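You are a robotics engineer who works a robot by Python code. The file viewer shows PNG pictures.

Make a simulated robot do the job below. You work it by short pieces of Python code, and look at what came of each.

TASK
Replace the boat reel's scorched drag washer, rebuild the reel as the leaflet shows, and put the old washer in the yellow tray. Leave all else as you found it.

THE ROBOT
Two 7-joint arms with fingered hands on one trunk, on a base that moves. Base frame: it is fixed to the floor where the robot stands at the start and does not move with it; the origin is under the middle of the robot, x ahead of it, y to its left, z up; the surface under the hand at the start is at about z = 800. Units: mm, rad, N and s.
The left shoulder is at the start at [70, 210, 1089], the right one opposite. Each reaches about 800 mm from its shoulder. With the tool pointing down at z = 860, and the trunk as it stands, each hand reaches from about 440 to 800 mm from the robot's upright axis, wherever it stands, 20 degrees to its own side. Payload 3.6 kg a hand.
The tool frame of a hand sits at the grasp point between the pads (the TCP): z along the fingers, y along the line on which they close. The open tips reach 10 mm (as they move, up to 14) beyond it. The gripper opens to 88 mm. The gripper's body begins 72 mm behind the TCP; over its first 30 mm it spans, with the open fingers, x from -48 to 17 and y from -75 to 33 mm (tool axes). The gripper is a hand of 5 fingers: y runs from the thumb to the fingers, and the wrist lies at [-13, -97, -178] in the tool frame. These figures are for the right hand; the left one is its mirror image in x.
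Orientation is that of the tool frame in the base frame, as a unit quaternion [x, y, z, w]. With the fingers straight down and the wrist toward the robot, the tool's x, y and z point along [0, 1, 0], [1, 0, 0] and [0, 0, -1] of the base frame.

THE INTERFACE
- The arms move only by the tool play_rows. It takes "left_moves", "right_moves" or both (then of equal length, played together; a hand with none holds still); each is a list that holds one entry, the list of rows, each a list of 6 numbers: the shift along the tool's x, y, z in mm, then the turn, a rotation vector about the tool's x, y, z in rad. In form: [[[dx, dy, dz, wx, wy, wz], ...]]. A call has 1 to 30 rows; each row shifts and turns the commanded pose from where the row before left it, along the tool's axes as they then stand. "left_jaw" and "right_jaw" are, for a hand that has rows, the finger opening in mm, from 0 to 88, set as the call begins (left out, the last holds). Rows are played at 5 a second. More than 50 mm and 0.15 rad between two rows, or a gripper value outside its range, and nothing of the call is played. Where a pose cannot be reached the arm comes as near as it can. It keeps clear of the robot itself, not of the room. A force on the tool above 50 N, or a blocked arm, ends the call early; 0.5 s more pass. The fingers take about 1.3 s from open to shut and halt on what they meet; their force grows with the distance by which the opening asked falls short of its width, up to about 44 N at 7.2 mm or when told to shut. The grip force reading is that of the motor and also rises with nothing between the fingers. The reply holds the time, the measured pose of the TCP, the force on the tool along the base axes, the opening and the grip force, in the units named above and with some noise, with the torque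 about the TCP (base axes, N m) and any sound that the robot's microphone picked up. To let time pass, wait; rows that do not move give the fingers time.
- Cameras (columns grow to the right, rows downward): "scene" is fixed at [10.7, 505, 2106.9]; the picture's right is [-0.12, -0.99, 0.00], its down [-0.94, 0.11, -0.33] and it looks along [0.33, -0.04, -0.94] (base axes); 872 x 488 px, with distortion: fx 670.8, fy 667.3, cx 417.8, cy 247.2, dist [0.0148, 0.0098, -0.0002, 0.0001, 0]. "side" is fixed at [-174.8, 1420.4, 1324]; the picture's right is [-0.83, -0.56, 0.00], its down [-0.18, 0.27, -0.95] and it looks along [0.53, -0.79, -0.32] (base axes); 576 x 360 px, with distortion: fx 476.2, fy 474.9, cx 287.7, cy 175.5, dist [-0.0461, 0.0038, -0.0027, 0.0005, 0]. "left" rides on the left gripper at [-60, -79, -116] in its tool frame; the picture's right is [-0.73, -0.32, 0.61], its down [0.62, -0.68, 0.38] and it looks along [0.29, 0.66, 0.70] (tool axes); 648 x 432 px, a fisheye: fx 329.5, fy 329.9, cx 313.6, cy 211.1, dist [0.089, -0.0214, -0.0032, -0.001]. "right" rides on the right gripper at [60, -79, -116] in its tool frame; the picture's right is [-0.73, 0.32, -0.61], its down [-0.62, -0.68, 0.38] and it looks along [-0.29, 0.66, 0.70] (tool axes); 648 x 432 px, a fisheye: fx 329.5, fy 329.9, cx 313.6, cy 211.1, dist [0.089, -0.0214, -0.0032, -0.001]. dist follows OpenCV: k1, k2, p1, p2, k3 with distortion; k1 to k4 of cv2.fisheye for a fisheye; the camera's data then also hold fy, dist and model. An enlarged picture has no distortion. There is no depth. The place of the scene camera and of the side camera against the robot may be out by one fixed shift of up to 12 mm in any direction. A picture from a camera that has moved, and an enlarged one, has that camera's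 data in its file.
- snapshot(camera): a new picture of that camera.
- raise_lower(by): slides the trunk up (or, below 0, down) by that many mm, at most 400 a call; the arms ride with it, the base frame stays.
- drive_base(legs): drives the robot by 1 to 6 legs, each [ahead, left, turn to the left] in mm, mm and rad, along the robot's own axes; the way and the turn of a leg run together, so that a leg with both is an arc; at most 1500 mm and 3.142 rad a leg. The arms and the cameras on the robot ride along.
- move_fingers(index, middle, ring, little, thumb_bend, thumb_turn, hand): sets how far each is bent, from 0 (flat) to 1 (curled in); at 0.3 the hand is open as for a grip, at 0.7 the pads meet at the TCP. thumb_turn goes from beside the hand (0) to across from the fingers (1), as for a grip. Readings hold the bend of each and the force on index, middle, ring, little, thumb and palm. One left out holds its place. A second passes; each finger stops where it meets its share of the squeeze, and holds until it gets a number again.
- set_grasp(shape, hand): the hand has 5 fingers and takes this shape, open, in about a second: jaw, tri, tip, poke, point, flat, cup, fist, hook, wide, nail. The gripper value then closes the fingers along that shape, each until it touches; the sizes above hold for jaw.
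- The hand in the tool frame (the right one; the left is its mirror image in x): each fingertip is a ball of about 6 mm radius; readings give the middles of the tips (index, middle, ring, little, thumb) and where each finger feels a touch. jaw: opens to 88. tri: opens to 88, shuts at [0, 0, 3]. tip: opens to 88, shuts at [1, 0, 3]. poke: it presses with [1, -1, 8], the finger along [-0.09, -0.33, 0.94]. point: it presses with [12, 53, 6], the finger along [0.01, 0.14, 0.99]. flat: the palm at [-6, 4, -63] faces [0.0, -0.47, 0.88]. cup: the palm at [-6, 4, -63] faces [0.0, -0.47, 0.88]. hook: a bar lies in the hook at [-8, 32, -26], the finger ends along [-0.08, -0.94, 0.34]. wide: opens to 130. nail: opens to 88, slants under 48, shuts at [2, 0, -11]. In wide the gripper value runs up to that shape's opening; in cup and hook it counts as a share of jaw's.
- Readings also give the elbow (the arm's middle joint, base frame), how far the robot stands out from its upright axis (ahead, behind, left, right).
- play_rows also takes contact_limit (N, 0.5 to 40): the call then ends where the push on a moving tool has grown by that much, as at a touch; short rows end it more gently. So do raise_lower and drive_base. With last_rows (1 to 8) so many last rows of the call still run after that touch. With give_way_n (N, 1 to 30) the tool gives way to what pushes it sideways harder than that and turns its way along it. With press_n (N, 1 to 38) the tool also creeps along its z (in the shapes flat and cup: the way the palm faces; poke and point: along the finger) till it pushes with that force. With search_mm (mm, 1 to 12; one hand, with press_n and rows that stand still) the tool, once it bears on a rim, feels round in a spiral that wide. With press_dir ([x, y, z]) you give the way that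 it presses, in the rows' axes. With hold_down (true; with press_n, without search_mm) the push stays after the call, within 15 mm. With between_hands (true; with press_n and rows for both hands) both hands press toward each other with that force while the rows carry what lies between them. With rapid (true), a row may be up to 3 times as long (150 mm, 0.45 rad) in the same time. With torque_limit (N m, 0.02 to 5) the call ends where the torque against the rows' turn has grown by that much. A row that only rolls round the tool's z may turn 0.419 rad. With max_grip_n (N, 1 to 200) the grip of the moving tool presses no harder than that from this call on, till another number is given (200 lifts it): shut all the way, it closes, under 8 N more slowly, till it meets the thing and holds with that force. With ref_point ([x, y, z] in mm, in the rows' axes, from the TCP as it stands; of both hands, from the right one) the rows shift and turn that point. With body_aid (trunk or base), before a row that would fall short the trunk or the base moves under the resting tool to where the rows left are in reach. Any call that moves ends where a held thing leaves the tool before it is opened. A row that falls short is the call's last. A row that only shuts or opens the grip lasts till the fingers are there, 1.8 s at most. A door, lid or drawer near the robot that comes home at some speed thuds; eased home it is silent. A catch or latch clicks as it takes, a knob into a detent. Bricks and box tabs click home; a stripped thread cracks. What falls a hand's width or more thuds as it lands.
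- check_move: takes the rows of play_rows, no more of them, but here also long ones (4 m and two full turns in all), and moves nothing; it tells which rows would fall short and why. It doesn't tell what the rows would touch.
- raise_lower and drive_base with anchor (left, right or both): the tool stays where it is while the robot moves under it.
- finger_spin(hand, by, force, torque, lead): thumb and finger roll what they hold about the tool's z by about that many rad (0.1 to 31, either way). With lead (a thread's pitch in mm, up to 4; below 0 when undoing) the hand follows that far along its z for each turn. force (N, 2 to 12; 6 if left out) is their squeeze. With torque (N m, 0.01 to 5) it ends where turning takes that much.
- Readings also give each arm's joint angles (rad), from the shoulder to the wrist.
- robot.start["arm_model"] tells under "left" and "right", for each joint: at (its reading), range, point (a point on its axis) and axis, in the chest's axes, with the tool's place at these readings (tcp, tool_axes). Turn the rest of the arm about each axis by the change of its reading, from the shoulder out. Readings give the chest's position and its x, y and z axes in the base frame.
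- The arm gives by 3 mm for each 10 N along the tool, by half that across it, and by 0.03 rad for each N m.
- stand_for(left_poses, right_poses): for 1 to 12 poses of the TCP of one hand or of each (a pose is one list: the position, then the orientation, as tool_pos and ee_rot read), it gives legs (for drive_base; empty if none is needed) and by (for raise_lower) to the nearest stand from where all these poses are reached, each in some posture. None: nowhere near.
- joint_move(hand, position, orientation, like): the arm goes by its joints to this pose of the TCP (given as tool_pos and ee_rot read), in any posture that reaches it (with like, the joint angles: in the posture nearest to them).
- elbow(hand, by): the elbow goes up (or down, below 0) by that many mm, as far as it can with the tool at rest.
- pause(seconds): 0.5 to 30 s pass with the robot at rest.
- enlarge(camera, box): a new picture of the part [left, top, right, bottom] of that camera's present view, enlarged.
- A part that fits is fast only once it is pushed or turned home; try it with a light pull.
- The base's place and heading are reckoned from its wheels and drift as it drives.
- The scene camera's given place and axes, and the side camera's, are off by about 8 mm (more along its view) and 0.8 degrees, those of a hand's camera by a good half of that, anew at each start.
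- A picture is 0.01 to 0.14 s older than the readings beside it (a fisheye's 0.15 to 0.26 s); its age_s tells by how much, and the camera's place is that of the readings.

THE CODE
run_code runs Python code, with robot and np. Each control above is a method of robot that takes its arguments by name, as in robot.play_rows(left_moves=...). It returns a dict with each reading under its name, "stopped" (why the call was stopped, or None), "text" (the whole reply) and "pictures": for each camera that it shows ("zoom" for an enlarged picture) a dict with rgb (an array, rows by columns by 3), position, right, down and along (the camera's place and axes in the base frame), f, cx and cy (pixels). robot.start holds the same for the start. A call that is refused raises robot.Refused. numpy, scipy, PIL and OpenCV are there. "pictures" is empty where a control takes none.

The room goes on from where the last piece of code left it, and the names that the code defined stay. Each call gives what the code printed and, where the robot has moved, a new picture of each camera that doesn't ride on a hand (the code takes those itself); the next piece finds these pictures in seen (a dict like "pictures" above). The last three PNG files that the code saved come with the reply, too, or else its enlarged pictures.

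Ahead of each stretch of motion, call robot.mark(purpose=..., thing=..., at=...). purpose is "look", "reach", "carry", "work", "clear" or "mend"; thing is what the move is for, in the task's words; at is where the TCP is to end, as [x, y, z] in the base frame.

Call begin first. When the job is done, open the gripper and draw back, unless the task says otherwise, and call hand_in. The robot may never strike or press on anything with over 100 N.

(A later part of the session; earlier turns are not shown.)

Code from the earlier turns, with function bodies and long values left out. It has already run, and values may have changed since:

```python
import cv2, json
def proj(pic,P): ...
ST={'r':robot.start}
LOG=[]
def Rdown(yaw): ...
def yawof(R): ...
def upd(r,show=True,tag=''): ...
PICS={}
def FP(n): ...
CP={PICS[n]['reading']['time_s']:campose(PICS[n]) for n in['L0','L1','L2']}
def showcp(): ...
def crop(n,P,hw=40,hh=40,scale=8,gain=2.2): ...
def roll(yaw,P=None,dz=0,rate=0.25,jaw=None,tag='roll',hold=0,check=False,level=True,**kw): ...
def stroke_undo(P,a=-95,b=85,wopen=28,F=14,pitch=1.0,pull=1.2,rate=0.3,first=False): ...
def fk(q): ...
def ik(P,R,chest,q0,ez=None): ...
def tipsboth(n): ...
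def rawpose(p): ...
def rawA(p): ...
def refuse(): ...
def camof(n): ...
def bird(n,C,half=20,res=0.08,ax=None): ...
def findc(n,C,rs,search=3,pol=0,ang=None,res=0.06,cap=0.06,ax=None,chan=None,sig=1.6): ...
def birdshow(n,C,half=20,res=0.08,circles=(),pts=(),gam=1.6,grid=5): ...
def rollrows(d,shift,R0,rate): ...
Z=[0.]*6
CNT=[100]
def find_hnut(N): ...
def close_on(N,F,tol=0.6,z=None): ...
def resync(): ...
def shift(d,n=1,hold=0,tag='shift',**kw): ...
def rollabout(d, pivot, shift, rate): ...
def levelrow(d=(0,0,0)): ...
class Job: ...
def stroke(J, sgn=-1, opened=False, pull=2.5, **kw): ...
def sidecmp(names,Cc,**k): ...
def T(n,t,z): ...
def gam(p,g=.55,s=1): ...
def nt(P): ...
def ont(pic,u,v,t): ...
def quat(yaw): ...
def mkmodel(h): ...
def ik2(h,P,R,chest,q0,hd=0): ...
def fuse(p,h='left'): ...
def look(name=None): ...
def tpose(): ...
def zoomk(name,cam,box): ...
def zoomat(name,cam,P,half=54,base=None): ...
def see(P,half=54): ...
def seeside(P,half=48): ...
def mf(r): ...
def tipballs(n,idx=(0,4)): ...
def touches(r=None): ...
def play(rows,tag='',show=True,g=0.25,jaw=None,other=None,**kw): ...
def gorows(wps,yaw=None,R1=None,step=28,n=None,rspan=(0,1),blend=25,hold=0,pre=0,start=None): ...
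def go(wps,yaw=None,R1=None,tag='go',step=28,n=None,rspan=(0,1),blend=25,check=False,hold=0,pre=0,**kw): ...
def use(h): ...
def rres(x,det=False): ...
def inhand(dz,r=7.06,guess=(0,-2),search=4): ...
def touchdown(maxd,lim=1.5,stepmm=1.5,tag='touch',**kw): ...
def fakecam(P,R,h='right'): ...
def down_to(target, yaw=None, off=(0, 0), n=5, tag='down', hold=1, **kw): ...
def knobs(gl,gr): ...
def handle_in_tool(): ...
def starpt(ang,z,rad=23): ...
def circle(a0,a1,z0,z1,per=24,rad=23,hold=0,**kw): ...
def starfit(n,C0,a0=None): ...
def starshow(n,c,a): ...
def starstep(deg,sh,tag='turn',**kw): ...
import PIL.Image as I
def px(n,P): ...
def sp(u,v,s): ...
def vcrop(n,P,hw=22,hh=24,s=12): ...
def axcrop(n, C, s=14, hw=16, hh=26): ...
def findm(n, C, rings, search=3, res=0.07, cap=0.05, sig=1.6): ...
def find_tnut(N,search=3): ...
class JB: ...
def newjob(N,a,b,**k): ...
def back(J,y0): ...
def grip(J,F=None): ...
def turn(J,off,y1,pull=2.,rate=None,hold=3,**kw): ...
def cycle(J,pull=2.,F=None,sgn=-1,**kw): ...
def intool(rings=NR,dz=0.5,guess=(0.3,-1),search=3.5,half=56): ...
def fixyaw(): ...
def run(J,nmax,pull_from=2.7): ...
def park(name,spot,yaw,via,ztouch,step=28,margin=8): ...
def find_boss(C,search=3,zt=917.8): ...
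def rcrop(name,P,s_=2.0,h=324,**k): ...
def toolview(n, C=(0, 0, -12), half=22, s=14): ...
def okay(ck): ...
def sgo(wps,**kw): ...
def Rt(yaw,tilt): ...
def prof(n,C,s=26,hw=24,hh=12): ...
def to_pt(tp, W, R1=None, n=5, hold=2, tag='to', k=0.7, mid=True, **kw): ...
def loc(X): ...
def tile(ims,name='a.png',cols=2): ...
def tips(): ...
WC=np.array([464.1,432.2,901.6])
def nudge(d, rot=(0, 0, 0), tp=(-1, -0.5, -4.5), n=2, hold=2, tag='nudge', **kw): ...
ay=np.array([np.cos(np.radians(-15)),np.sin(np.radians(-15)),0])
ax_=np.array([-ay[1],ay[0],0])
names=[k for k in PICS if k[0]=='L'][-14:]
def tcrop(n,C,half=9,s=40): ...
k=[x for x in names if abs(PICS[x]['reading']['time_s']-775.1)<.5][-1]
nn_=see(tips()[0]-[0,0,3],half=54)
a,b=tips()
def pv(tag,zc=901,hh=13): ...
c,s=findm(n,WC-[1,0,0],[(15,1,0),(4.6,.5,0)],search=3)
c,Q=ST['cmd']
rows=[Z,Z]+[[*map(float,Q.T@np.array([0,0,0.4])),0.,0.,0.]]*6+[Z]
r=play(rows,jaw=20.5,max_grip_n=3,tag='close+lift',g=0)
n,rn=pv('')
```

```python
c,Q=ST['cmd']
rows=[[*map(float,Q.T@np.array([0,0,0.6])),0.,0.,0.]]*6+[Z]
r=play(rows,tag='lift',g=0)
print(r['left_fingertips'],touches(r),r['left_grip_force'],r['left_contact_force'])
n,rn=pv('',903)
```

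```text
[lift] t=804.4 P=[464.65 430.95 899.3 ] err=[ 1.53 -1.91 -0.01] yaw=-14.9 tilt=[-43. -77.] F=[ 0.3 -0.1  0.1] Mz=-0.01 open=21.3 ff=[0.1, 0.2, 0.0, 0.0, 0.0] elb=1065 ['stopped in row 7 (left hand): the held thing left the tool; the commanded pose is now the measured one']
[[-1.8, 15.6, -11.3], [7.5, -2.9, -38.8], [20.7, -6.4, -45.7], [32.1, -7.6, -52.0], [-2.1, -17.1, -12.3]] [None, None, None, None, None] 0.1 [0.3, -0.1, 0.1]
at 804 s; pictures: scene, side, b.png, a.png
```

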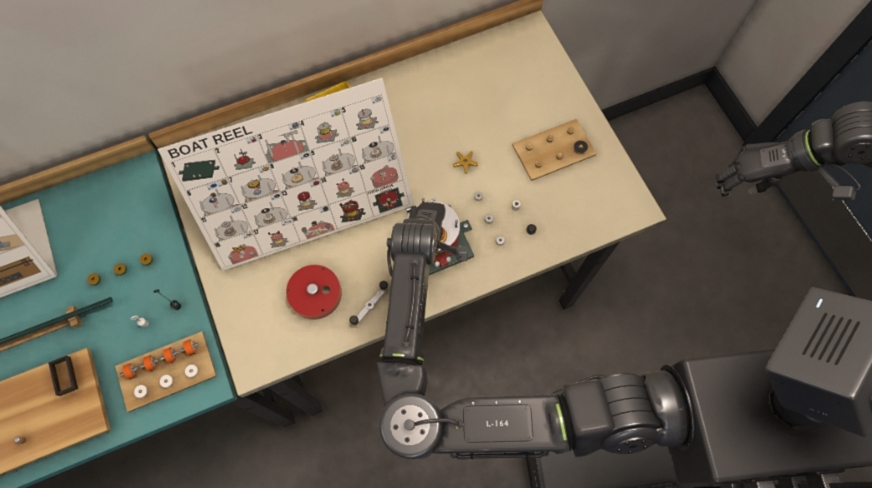

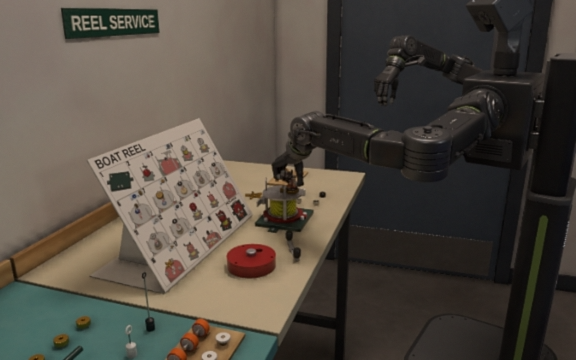

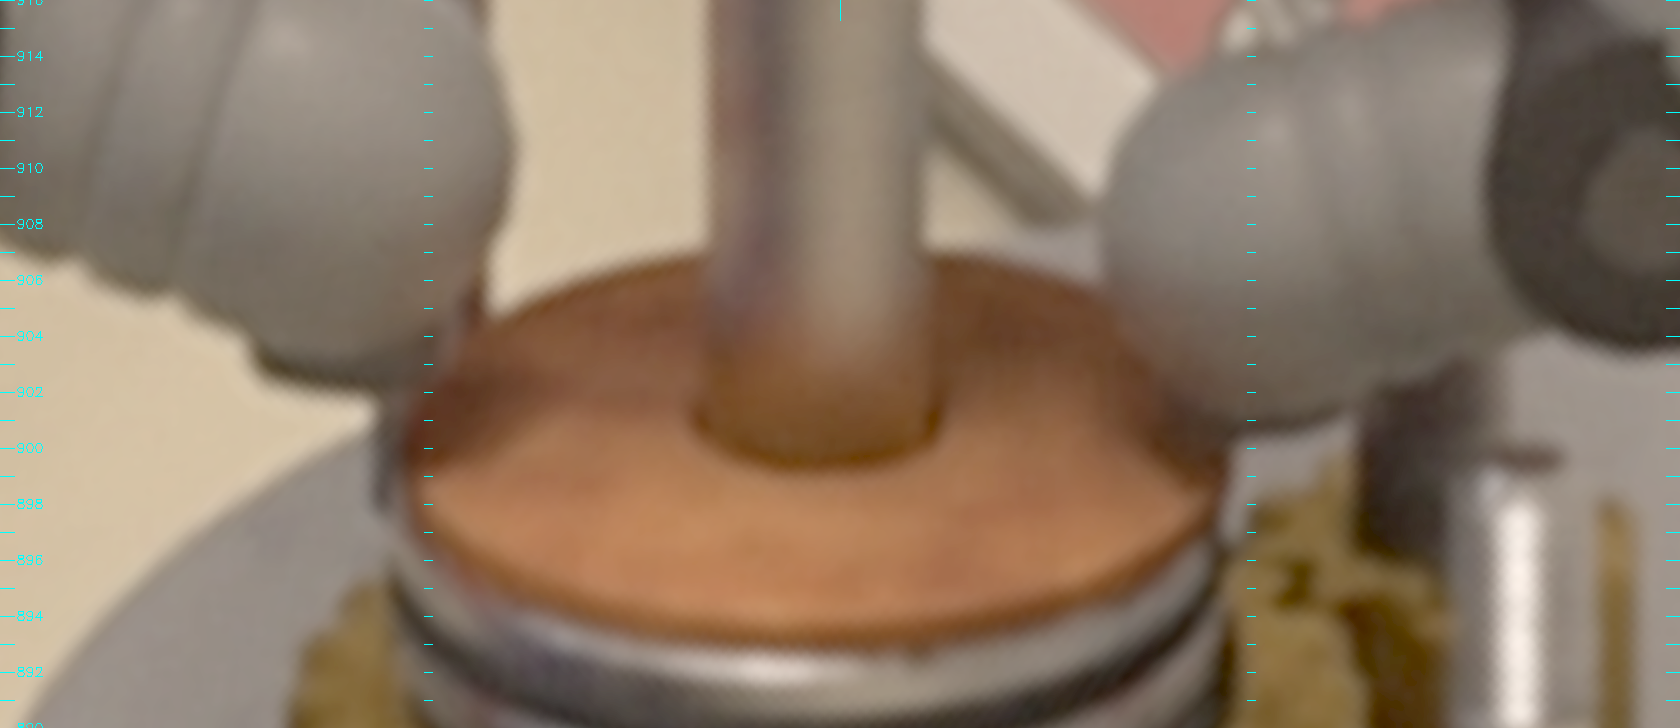

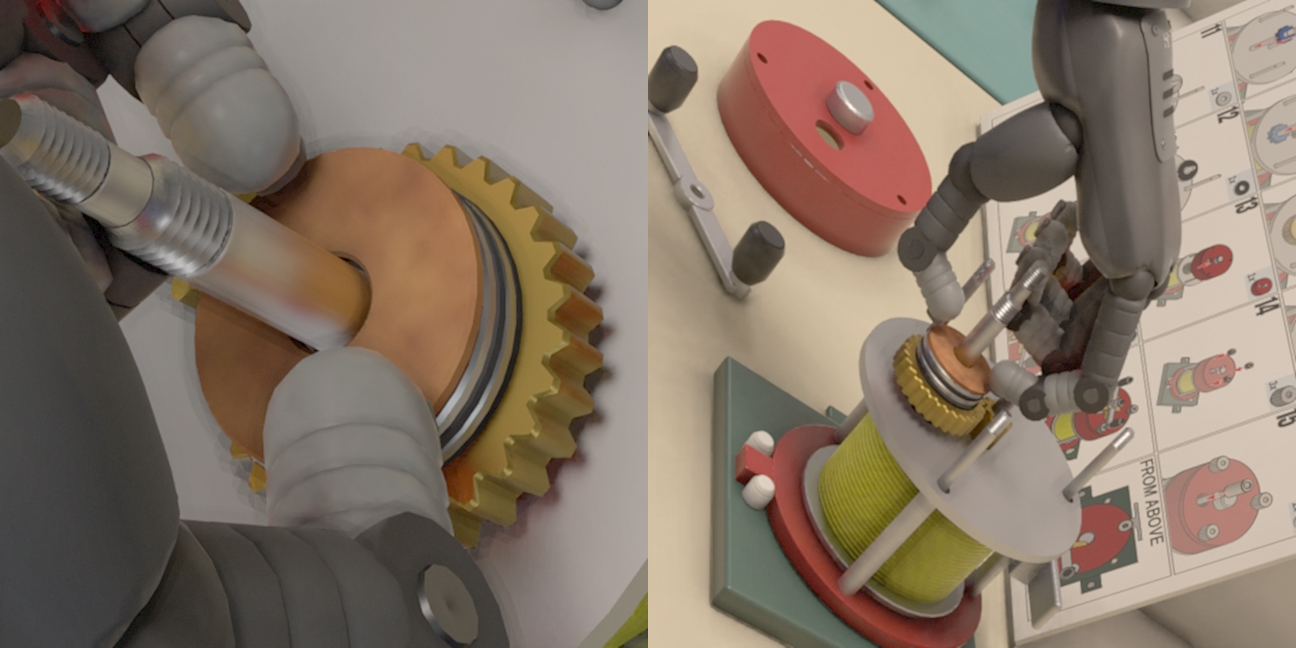

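```python
rs=[(k,PICS[k]['reading']['time_s'],PICS[k]['reading'].get('left_shape'),PICS[k]['reading'].get('left_opening')) for k in PICS if k[0]=='R' and 'reading' in PICS[k]]
print([x for x in rs if x[1]>600])
for tag,r in LOG:
    if r.get('left_shape')=='tri' and r['time_s']>640:
        ft=r['left_fingertips'];print(tag,r['time_s'],'open',r['left_opening'],ft[0],ft[1],ft[4],'ff',r['left_finger forces'][:2],r['left_finger forces'][4],'g',r['left_grip_force'],'P',np.round(r.get('P',np.zeros(3)),1),'F',r['left_contact_force'])
```

```text
[('Rw', 687.0, 'wide', 129.4), ('Rb', 716.1, 'nail', 16.7), ('Rw1', 727.4, 'nail', 32.4), ('Rw2', 757.2, 'tri', 3.0), ('Rw3', 732.3, 'nail', 32.9), ('Rw4', 740.0, 'nail', 25.8), ('Rv0', 748.6, 'tri', 7.3), ('Rv1', 748.6, 'tri', 7.3), ('Rv2', 748.6, 'tri', 7.3), ('Rv3', 748.6, 'tri', 7.3), ('Rv4', 748.6, 'tri', 7.3), ('Rv5', 748.6, 'tri', 7.3), ('Rv6', 748.6, 'tri', 7.3), ('Rv7', 748.6, 'tri', 7.3), ('Rw5', 764.0, 'tri', 3.0), ('Ra1', 764.0, 'tri', 3.0), ('Ra2', 772.3, 'nail', 38.6), ('Ra3', 772.3, 'nail', 38.6), ('Ra4', 775.1, 'nail', 28.5), ('Ra5', 776.3, 'nail', 28.5), ('Ra6', 777.8, 'nail', 19.3), ('Ra7', 779.9, 'nail', 17.7), ('Ra8', 781.4, 'nail', 28.4), ('Ra9', 783.4, 'nail', 23.1), ('Rb1', 784.8, 'nail', 20.0), ('Rb2', 788.9, 'nail', 27.8), ('Rb3', 790.4, 'nail', 24.5), ('Rb4', 792.3, 'nail', 23.5), ('R353', 799.6, 'nail', 29.4), ('R355', 802.5, 'nail', 22.1), ('R357', 804.4, 'nail', 21.3)]
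back 640.4 open 24.5 [-7.5, 17.6, 3.7] [7.7, 17.5, 2.8] [0.4, -19.3, 2.9] ff [0.0, 0.0] 0.0 g 0.0 P [536.1 456.1 922.8] F [0.5, 0.2, -0.5]
close 641.9 open 11.7 [-7.7, 11.9, 3.2] [8.0, 10.3, 3.4] [-0.1, -11.2, 2.1] ff [3.0, 3.3] 6.1 g 7.7 P [536.  456.3 922.4] F [0.6, -0.8, 1.2]
turn 644.4 open 11.6 [-7.7, 11.9, 3.2] [8.0, 10.2, 3.2] [1.3, -12.0, 1.6] ff [4.3, 4.7] 6.9 g 8.5 P [534.5 455.4 923.1] F [-1.7, 1.3, 0.6]
back 647.9 open 23.9 [-7.3, 17.4, 3.2] [8.2, 18.4, 3.7] [0.2, -18.1, 2.6] ff [0.0, 0.0] 0.0 g 0.1 P [535.  454.9 922.3] F [0.2, 0.0, 0.0]
close 649.5 open 12.0 [-8.3, 10.7, 3.2] [7.9, 10.1, 2.7] [0.5, -13.7, 2.3] ff [4.2, 4.7] 6.5 g 7.7 P [534.8 455.1 921.8] F [3.4, 0.2, -0.8]
turn 652.1 open 12.0 [-7.3, 11.4, 3.3] [7.9, 10.1, 2.7] [-1.0, -12.9, 2.4] ff [4.1, 3.0] 4.8 g 6.0 P [533.4 455.2 922.6] F [1.0, 0.0, -0.6]
back 655.3 open 23.5 [-6.9, 18.1, 3.3] [7.0, 17.9, 3.8] [0.3, -17.8, 0.8] ff [0.1, 0.1] 0.1 g 0.1 P [533.1 454.6 923.3] F [-0.4, -0.4, -0.2]
close 656.5 open 12.0 [-8.3, 11.7, 4.9] [7.7, 11.1, 4.2] [0.3, -12.3, 2.1] ff [3.3, 3.1] 4.5 g 5.0 P [534.4 455.4 922.7] F [-0.2, -2.0, 0.4]
turn 659.1 open 9.9 [-7.9, 10.9, 2.6] [7.7, 11.1, 4.2] [0.0, -13.1, 1.8] ff [3.8, 3.7] 5.8 g 5.5 P [534.3 454.6 923.6] F [0.8, -0.4, 0.0]
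back 662.3 open 23.7 [-7.7, 18.4, 3.9] [7.6, 18.1, 2.3] [-0.1, -19.2, 2.6] ff [0.0, 0.0] 0.0 g 0.1 P [533.8 456.5 923.4] F [0.1, -0.3, -0.5]
close 664.0 open 11.2 [-8.9, 10.0, 4.5] [7.4, 11.8, 2.6] [0.3, -11.5, 1.9] ff [3.8, 3.1] 5.2 g 5.5 P [534.1 456.1 923.1] F [1.1, -0.6, 0.0]
turn 666.6 open 9.6 [-8.9, 10.0, 4.5] [7.4, 10.9, 3.1] [-0.3, -11.8, 3.2] ff [5.1, 3.2] 5.0 g 5.5 P [534.  454.9 924. ] F [-0.2, 1.1, -0.1]
back 669.9 open 23.8 [-7.0, 17.5, 3.5] [5.7, 17.8, 3.1] [-0.6, -17.3, 2.7] ff [0.0, 0.0] 0.1 g 0.1 P [533.  456.6 924.1] F [-0.9, 0.7, 0.1]
close 671.5 open 12.0 [-7.4, 13.1, 3.3] [6.9, 12.1, 3.1] [0.2, -12.0, 3.5] ff [2.2, 3.5] 5.1 g 5.9 P [533.3 456.9 923.8] F [-0.1, 0.8, -0.1]
turn 674.3 open 11.9 [-6.5, 13.0, 2.6] [7.2, 12.4, 3.6] [0.3, -12.5, 1.9] ff [2.8, 3.6] 4.8 g 5.3 P [533.1 453.7 926.2] F [0.5, -0.2, -0.6]
lift 675.3 open 12.1 [-6.5, 13.0, 2.6] [7.1, 12.1, 3.3] [0.3, -12.5, 1.9] ff [2.6, 3.6] 4.8 g 5.7 P [533.7 453.9 932.9] F [-0.4, -0.2, 0.5]
carry 678.4 open 12.6 [-8.0, 12.0, 3.6] [8.4, 11.7, 3.2] [-0.2, -11.5, 2.7] ff [2.6, 2.7] 4.7 g 5.5 P [571.2 330.4 819.3] F [0.3, 0.3, -0.2]
touch 680.2 open 12.4 [-6.5, 12.4, 2.8] [8.4, 11.7, 3.2] [-0.2, -11.5, 2.7] ff [2.7, 2.7] 4.8 g 5.8 P [571.9 331.  814.4] F [0.6, 0.4, 1.0]
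open 682.0 open 23.7 [-7.4, 17.1, 3.6] [8.2, 17.9, 2.9] [0.1, -17.7, 1.9] ff [0.1, 0.0] 0.1 g 0.0 P [571.9 331.1 814.3] F [-0.1, 0.7, -0.4]
toCover 686.0 open 23.7 [-7.4, 17.1, 3.6] [8.2, 17.9, 2.9] [0.1, -17.7, 1.9] ff [0.0, 0.0] 0.0 g 0.0 P [485.2 439.1 963.3] F [-0.2, 0.0, 0.1]
 687.9 open 87.8 [-8.3, 49.6, 2.0] [6.5, 50.6, 2.9] [-1.4, -51.2, 1.2] ff [0.0, 0.0] 0.1 g 0.0 P [0. 0. 0.] F [0.4, 1.0, 1.5]
down 691.5 open 30.7 [-6.5, 21.0, 3.2] [8.4, 20.9, 3.5] [0.1, -21.9, 1.9] ff [0.0, 0.0] 0.1 g 0.2 P [490.3 441.3 925.5] F [-0.5, -0.1, 0.1]
touch 693.4 open 31.0 [-8.0, 21.0, 3.0] [8.4, 20.9, 3.5] [0.1, -21.9, 1.9] ff [0.0, 0.6] 0.0 g 0.1 P [490.5 443.1 920.1] F [0.6, -0.1, -0.2]
close 695.0 open 2.3 [-8.2, 4.4, 4.3] [7.1, 9.3, 3.2] [1.4, -9.6, 3.3] ff [0.9, 0.5] 0.9 g 6.0 P [491.7 440.  926.5] F [0.4, -1.4, 15.3]
lift 697.3 open 0.0 [-6.7, -2.6, 2.0] [7.7, -0.1, 1.2] [0.0, 0.4, 0.0] ff [0.0, 0.0] 0.0 g 8.0 P [491.9 441.7 927.5] F [0.6, -0.8, 0.7]
open 698.4 open 28.3 [-6.5, 21.2, 3.2] [6.8, 19.6, 3.0] [-0.4, -21.5, 2.3] ff [0.0, 0.0] 0.0 g 0.1 P [490.8 441.9 928. ] F [-0.9, 0.1, 0.0]
down 699.9 open 28.1 [-6.7, 20.6, 4.3] [6.8, 19.6, 3.0] [-0.4, -21.5, 2.3] ff [1.0, 0.0] 0.0 g 0.0 P [487.6 440.7 918.6] F [-1.3, -0.3, 0.6]
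close16 701.4 open 18.4 [-6.4, 12.0, 3.2] [6.9, 12.9, 2.3] [-0.6, -9.5, 1.2] ff [1.0, 2.0] 5.3 g 4.5 P [487.3 440.6 921.9] F [-1.4, -0.1, 7.0]
up 702.6 open 30.7 [-6.8, 22.4, 3.1] [7.0, 23.1, 3.2] [0.5, -22.9, 3.2] ff [0.0, 0.0] 0.0 g 0.1 P [489.2 442.3 936.2] F [0.1, 0.4, -1.0]
 742.6 open 82.4 [-7.3, 48.9, 2.2] [6.6, 46.9, 3.8] [0.8, -49.1, 1.5] ff [0.0, 0.0] 0.0 g 0.1 P [0. 0. 0.] F [0.2, -0.2, -0.2]
narrow 744.3 open 18.8 [-7.4, 13.9, 3.1] [7.0, 13.6, 2.1] [-1.7, -11.4, 0.6] ff [0.0, 0.0] 0.0 g 0.2 P [462.7 435.  950.4] F [-0.7, -0.2, 0.7]
to 746.1 open 19.9 [-7.1, 16.5, 3.0] [8.4, 16.3, 3.1] [0.4, -16.1, 2.5] ff [0.0, 0.0] 0.0 g 0.0 P [462.4 432.8 913.8] F [-0.5, 0.2, 0.7]
closelift 748.6 open 7.3 [-6.7, 9.7, 3.2] [6.8, 11.4, 4.5] [0.0, -10.2, 3.7] ff [0.0, 0.0] 0.0 g 1.0 P [462.2 433.1 925.5] F [-0.4, 0.2, 4.3]
 750.2 open 8.5 [-8.0, 10.6, 3.5] [7.2, 9.6, 2.7] [-0.1, -9.4, 2.5] ff [0.0, 0.0] 0.1 g 7.4 P [0. 0. 0.] F [-0.7, 0.9, 5.5]
open 751.8 open 21.3 [-8.4, 16.0, 3.4] [8.7, 15.5, 2.6] [-0.4, -16.6, 2.0] ff [0.0, 0.0] 0.0 g 0.0 P [461.9 433.5 926.3] F [0.4, -0.2, 0.0]
to 752.9 open 21.3 [-8.4, 16.0, 3.4] [8.7, 15.5, 2.6] [-0.4, -16.6, 2.0] ff [0.0, 0.0] 0.0 g 0.1 P [464.8 433.8 912.5] F [0.7, 0.0, 0.0]
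snatch 755.2 open 6.6 [-7.7, 7.6, 3.3] [6.6, 7.7, 2.8] [1.1, -9.3, 1.9] ff [0.7, 0.8] 1.8 g 3.1 P [464.2 433.  932.1] F [-0.9, 0.8, -0.1]
lift 757.2 open 3.0 [-7.7, 7.1, 4.0] [8.6, 7.2, 4.0] [0.1, -8.6, 2.8] ff [0.7, 0.6] 0.9 g 0.7 P [464.4 432.4 971.3] F [0.4, 0.6, 0.1]
 758.2 open 3.0 [-7.7, 7.1, 4.0] [8.6, 7.2, 4.0] [0.1, -8.6, 2.8] ff [0.8, 0.6] 0.9 g 0.6 P [0. 0. 0.] F [0.0, 0.5, -0.5]
carry 762.2 open 3.0 [-7.7, 7.1, 4.0] [8.6, 7.2, 4.0] [0.1, -8.6, 2.8] ff [0.7, 0.5] 0.9 g 0.4 P [540.8 257.  833.3] F [-0.1, 0.6, 0.7]
touch 764.0 open 3.0 [-7.7, 7.1, 4.0] [7.8, 7.3, 3.3] [0.1, -8.6, 2.8] ff [0.8, 0.5] 1.1 g 0.7 P [540.5 257.3 823.4] F [-0.3, 0.4, 1.5]
open 765.6 open 20.1 [-6.9, 17.9, 4.0] [8.1, 16.9, 3.2] [-0.3, -18.0, 2.9] ff [0.0, 0.1] 0.1 g 0.1 P [540.6 257.3 823.7] F [0.2, 0.1, 0.2]
lift 767.6 open 20.1 [-6.9, 17.9, 4.0] [8.1, 16.9, 3.2] [-0.3, -18.0, 2.9] ff [0.0, 0.0] 0.0 g 0.0 P [535.8 275.2 899.8] F [-0.3, 0.8, 0.1]
at 804 s; pictures: none, as the robot has not moved
```

```python
im=prof('Rv0',[463,433.5,935],s=16,hw=45,hh=30)
I.fromarray(im).save('b.png')
print(PICS['Rv0']['reading']['left_ee_rot'],np.degrees(yawof(CP[748.6][1])))
r=ST['r'];print(r['left_joint angles'],r['left_elbow'])
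```

```text
[0.866, 0.5, -0.001, 0.0] -30.154847133713673
[-0.312, 1.464, 0.34, 1.824, 1.59, -0.998, -0.045] [89.9, 513.2, 1065.4]
at 804 s; pictures: b.png
```

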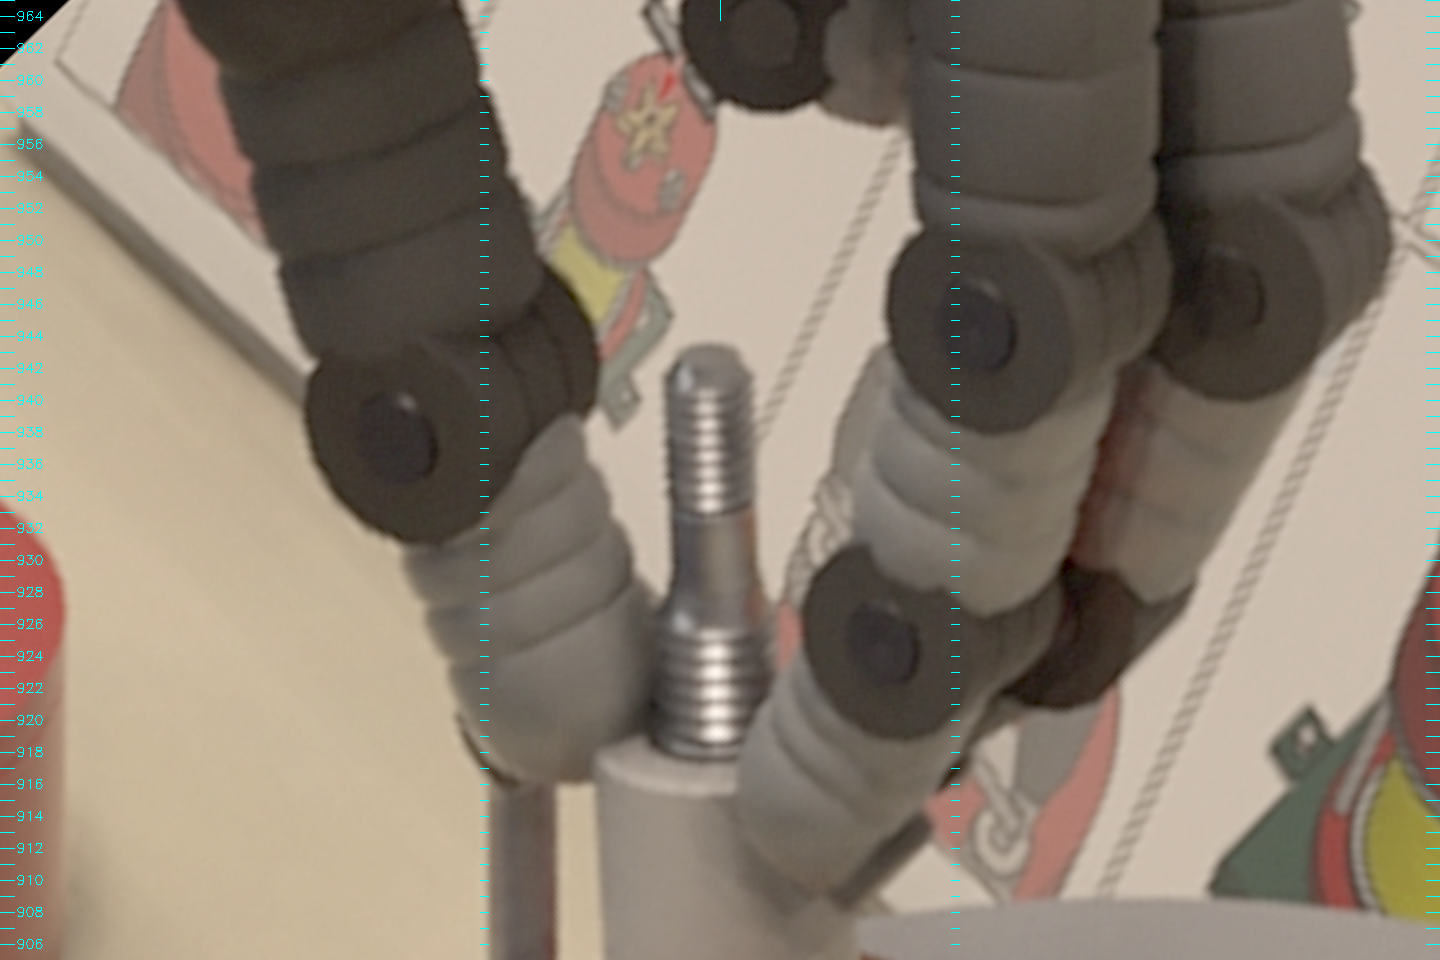

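```python
robot.mark(purpose='mend',thing='scorched drag washer',at=[463.,432.5,903.])
P,R=tpose()
r=sgo([[P[0]-0.5,P[1]+2,925],[P[0]-1,P[1]+4,953]],R1=Rdown(np.radians(-32)),n=6,rspan=(0.45,1),tag='up',jaw=26,max_grip_n=3,hold=1)
upd(robot.set_grasp(shape='tri',hand='left'),show=False);resync()
n=see(WC,half=70);c,s=findm(n,WC,[(15,1,0),(4.6,.5,0)],search=4);print(c,s)
tile([gam(FP(n))],'a.png',cols=1)
```

```text
[up] t=806.2 P=[461.69 436.69 952.54] err=[-1.97  1.75 -0.46] yaw=-32.0 tilt=[-1.  1.] F=[-0.2  0.2  0.1] Mz=0.0 open=27.1 ff=[0.1, 0.0, 0.0, 0.0, 0.1] elb=1088 
[463.96 433.25 901.6 ] 0.76
at 807 s; pictures: scene, side, a.png
```

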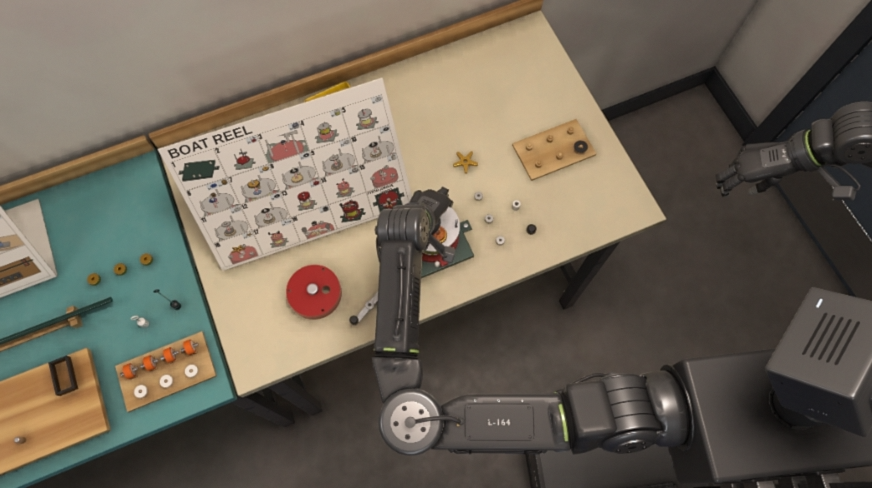

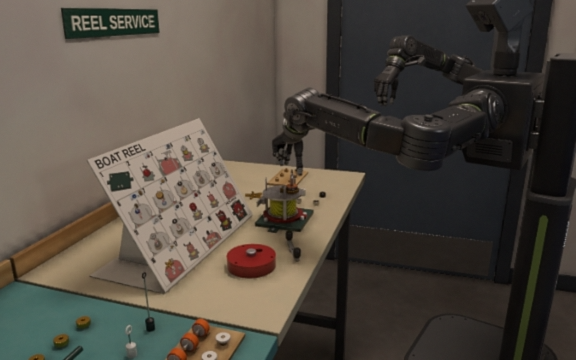

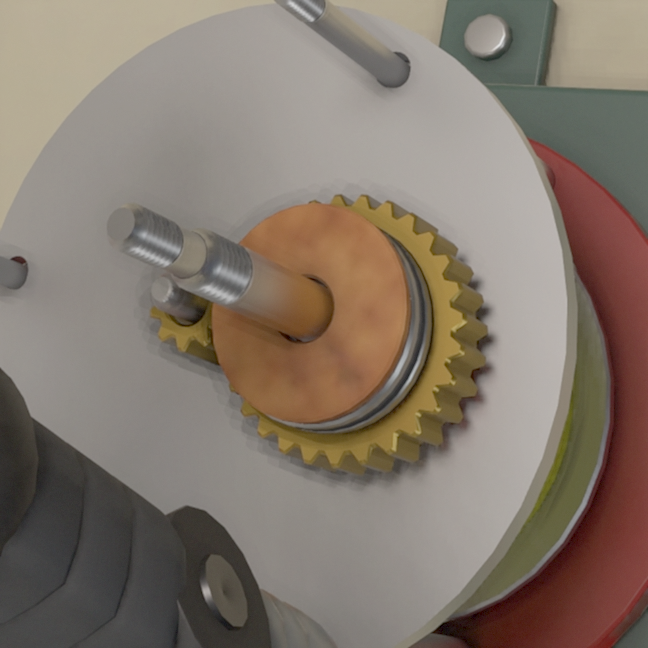

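```python
WC=np.array([463.9,433.2,901.6])
R32=Rdown(np.radians(-32));P,R=tpose()
tg=WC-R32@[0,0,0];tg[2]=903.8
r=sgo([[*tg[:2],935],tg],R1=R32,n=9,tag='down',jaw=34,hold=2,blend=10,contact_limit=2)
print(r['left_fingertips'])
n,rn=pv('',901)
c,s=findm(n,WC,[(15,1,0),(4.6,.5,0)],search=3);print(c,s,loc(c))
```

```text
[down] t=810.4 P=[464.27 433.12 903.71] err=[ 0.37 -0.08 -0.09] yaw=-32.0 tilt=[ 1. -1.] F=[-0.01  0.13 -0.12] Mz=-0.01 open=35.2 ff=[0.1, 0.0, 0.0, 0.0, 0.0] elb=1084 
[[-7.1, 23.2, 3.9], [6.2, 23.5, 3.3], [20.7, -6.4, -45.7], [30.3, -7.3, -52.7], [0.2, -24.2, 2.5]]
[464.39 432.99 901.6 ] 0.75 [-0.05  0.16  2.11]
at 810 s; pictures: scene, side, b.png, a.png
```

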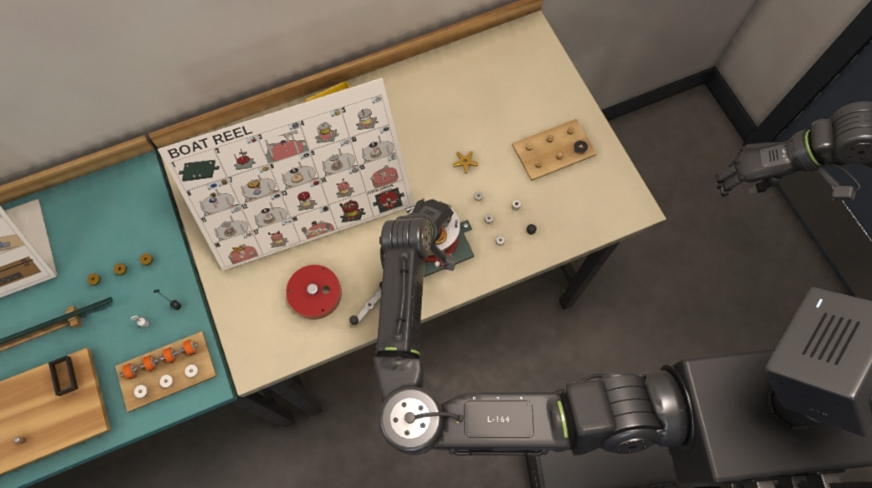

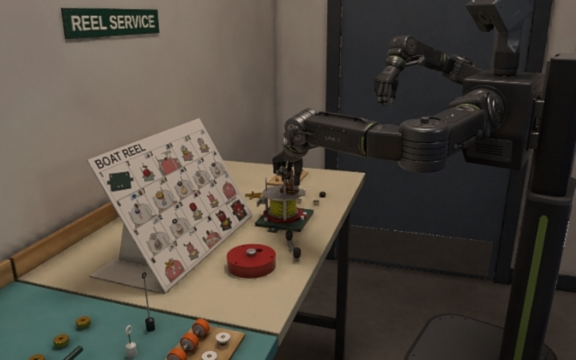

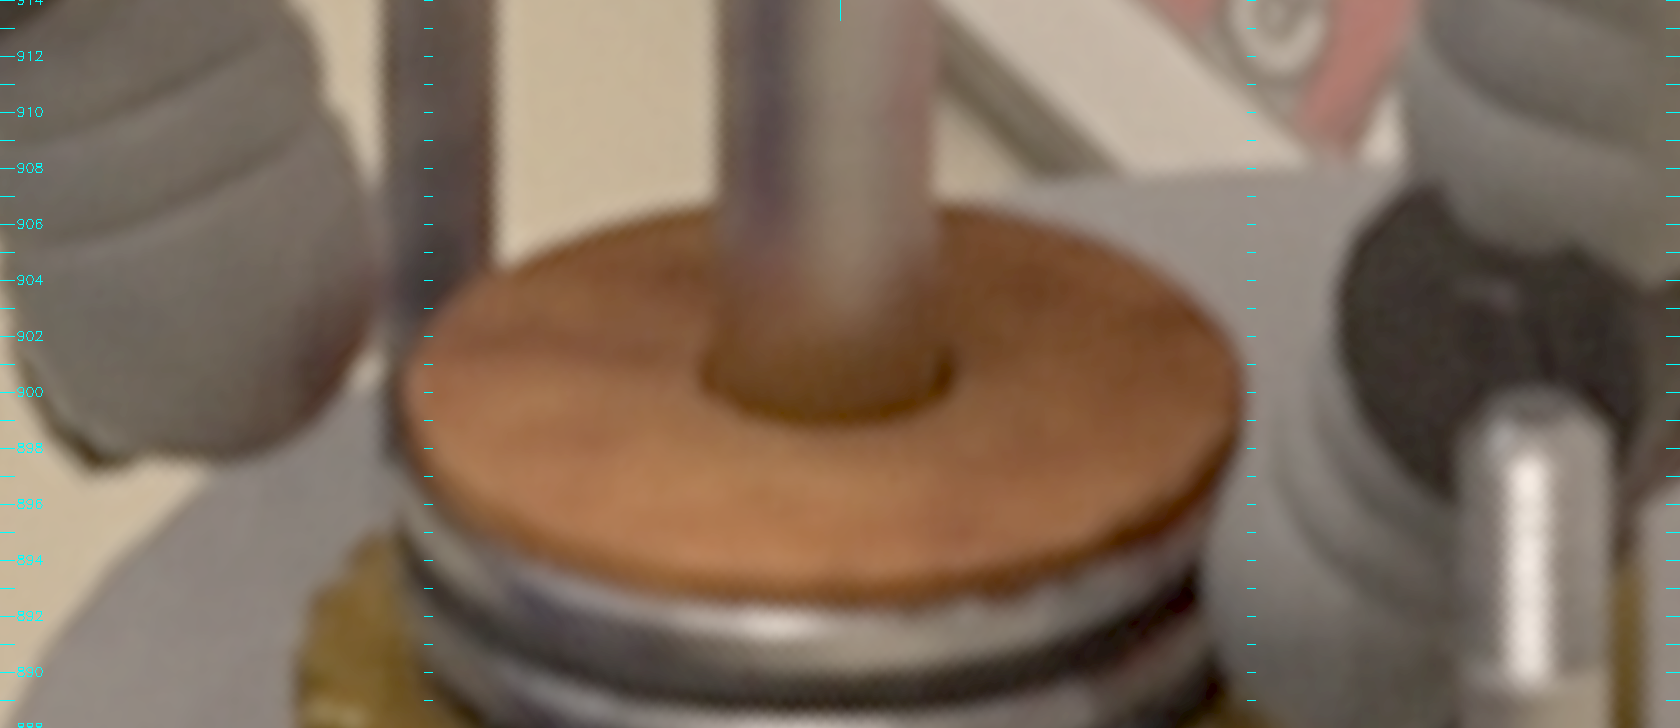

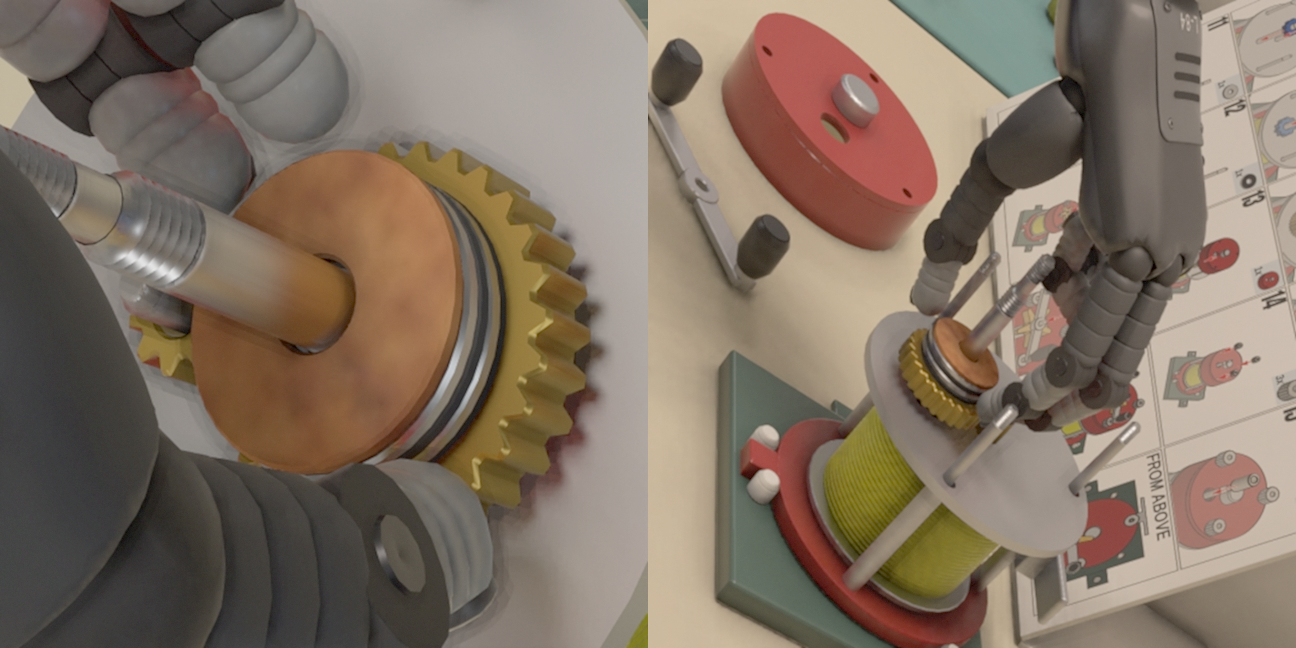

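```python
r=nudge([0,0,-1.9],rot=(-0.022,0,0),tp=(0,0,3),n=2,hold=1,g=0)
robot.mark(purpose='work',thing='scorched drag washer',at=[464.3,433.1,901.8])
r=play([Z]*4,jaw=24,max_grip_n=2,tag='close',g=0)
print(r['left_fingertips'],touches(r),r['left_grip_force'],r['left_contact_force'])
n,rn=pv('',901)
```

```text
[nudge] t=811.2 P=[464.46 432.94 902.36] err=[ 0.52 -0.27  0.49] yaw=-32.0 tilt=[ 18. -14.] F=[ 0.   0.  -0.5] Mz=0.02 open=35.2 ff=[0.0, 0.0, 0.0, 0.0, 0.0] elb=1069 
[close] t=812.8 P=[464.57 433.04 903.14] err=[ 0.63 -0.18  1.27] yaw=-31.9 tilt=[ 17. -13.] F=[-0.28  0.23  1.33] Mz=0.01 open=26.7 ff=[0.0, 0.1, 0.1, 0.0, 0.0] elb=1072 
[[-6.6, 18.6, 3.0], [7.8, 16.9, 2.2], [21.6, -5.5, -48.9], [31.1, -6.1, -54.3], [-0.3, -18.6, 1.9]] [None, None, None, None, None] 2.0 [0.4, 0.3, 6.4]
at 814 s; pictures: scene, side, b.png, a.png
```

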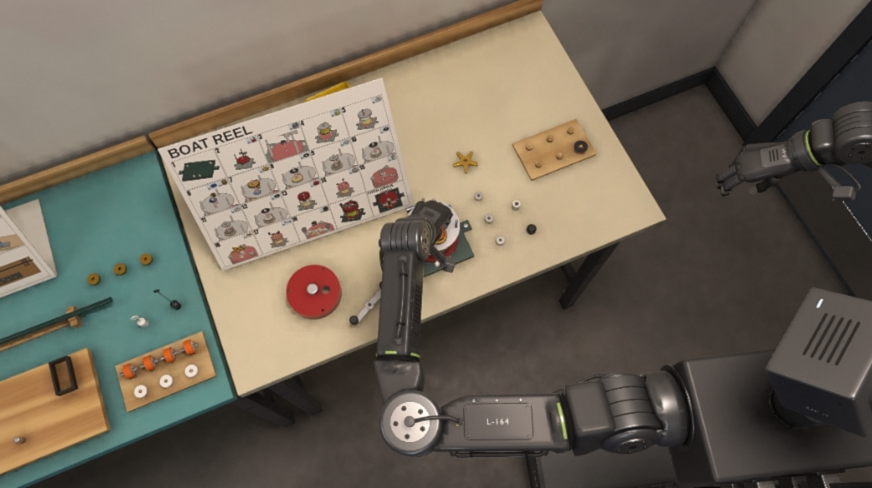

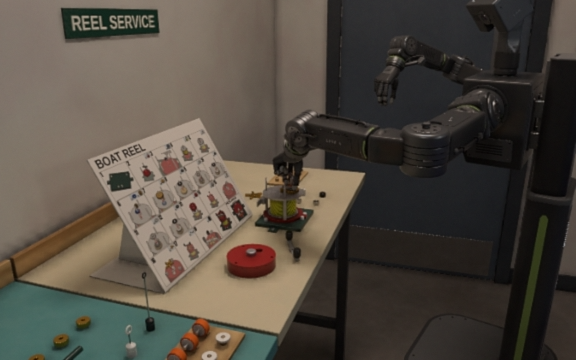

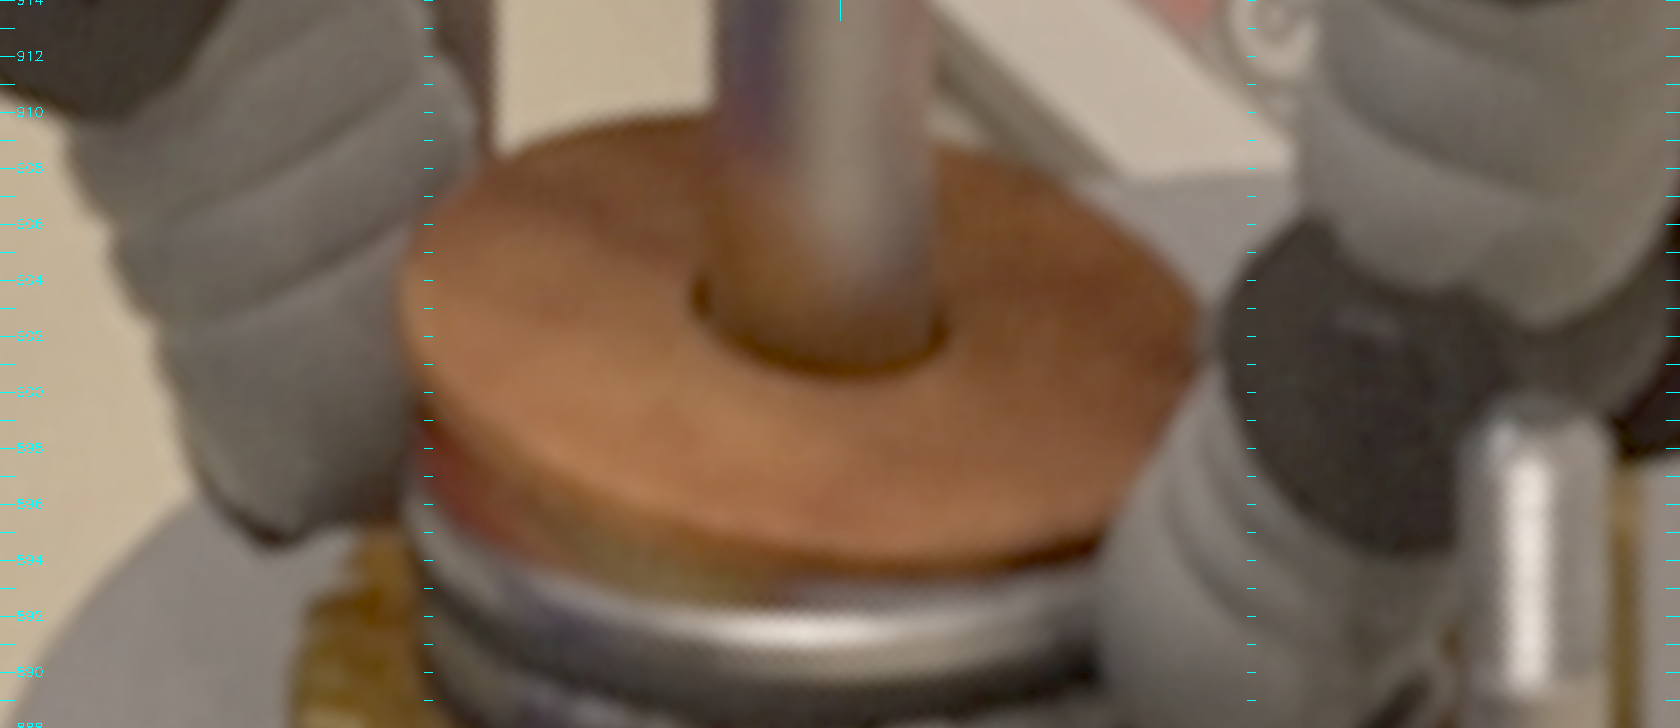

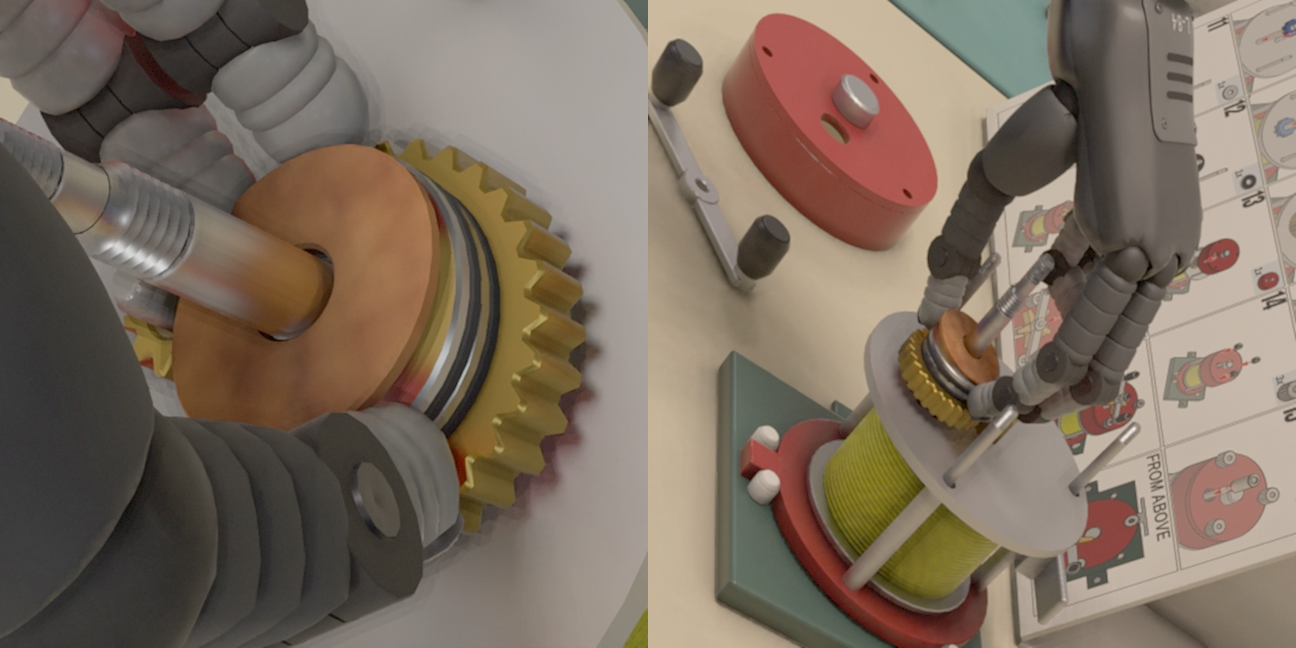

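```python
c,Q=ST['cmd']
rows=[[*map(float,Q.T@np.array([0,0,d])),0.,0.,0.] for d in (1,1,1,1,1.5,2,2)]+[Z,Z]
r=play(rows,tag='lift',g=0)
print(r['left_fingertips'],touches(r),r['left_grip_force'],r['left_contact_force'])
n,rn=pv('',906,16)
```

```text
[lift] t=817.8 P=[465.15 432.25 911.82] err=[ 1.21 -0.97  0.45] yaw=-31.9 tilt=[ 17. -13.] F=[ 0.07  0.18 -0.22] Mz=0.02 open=23.4 ff=[0.0, 0.0, 0.0, 0.0, 0.0] elb=1071 
[[-7.4, 17.6, 2.6], [7.1, 17.4, 3.7], [21.3, -5.6, -47.9], [29.5, -6.8, -52.7], [0.2, -16.3, 2.2]] [None, None, None, None, None] 0.7 [-0.2, 0.4, -0.2]
at 818 s; pictures: scene, side, b.png, a.png
```

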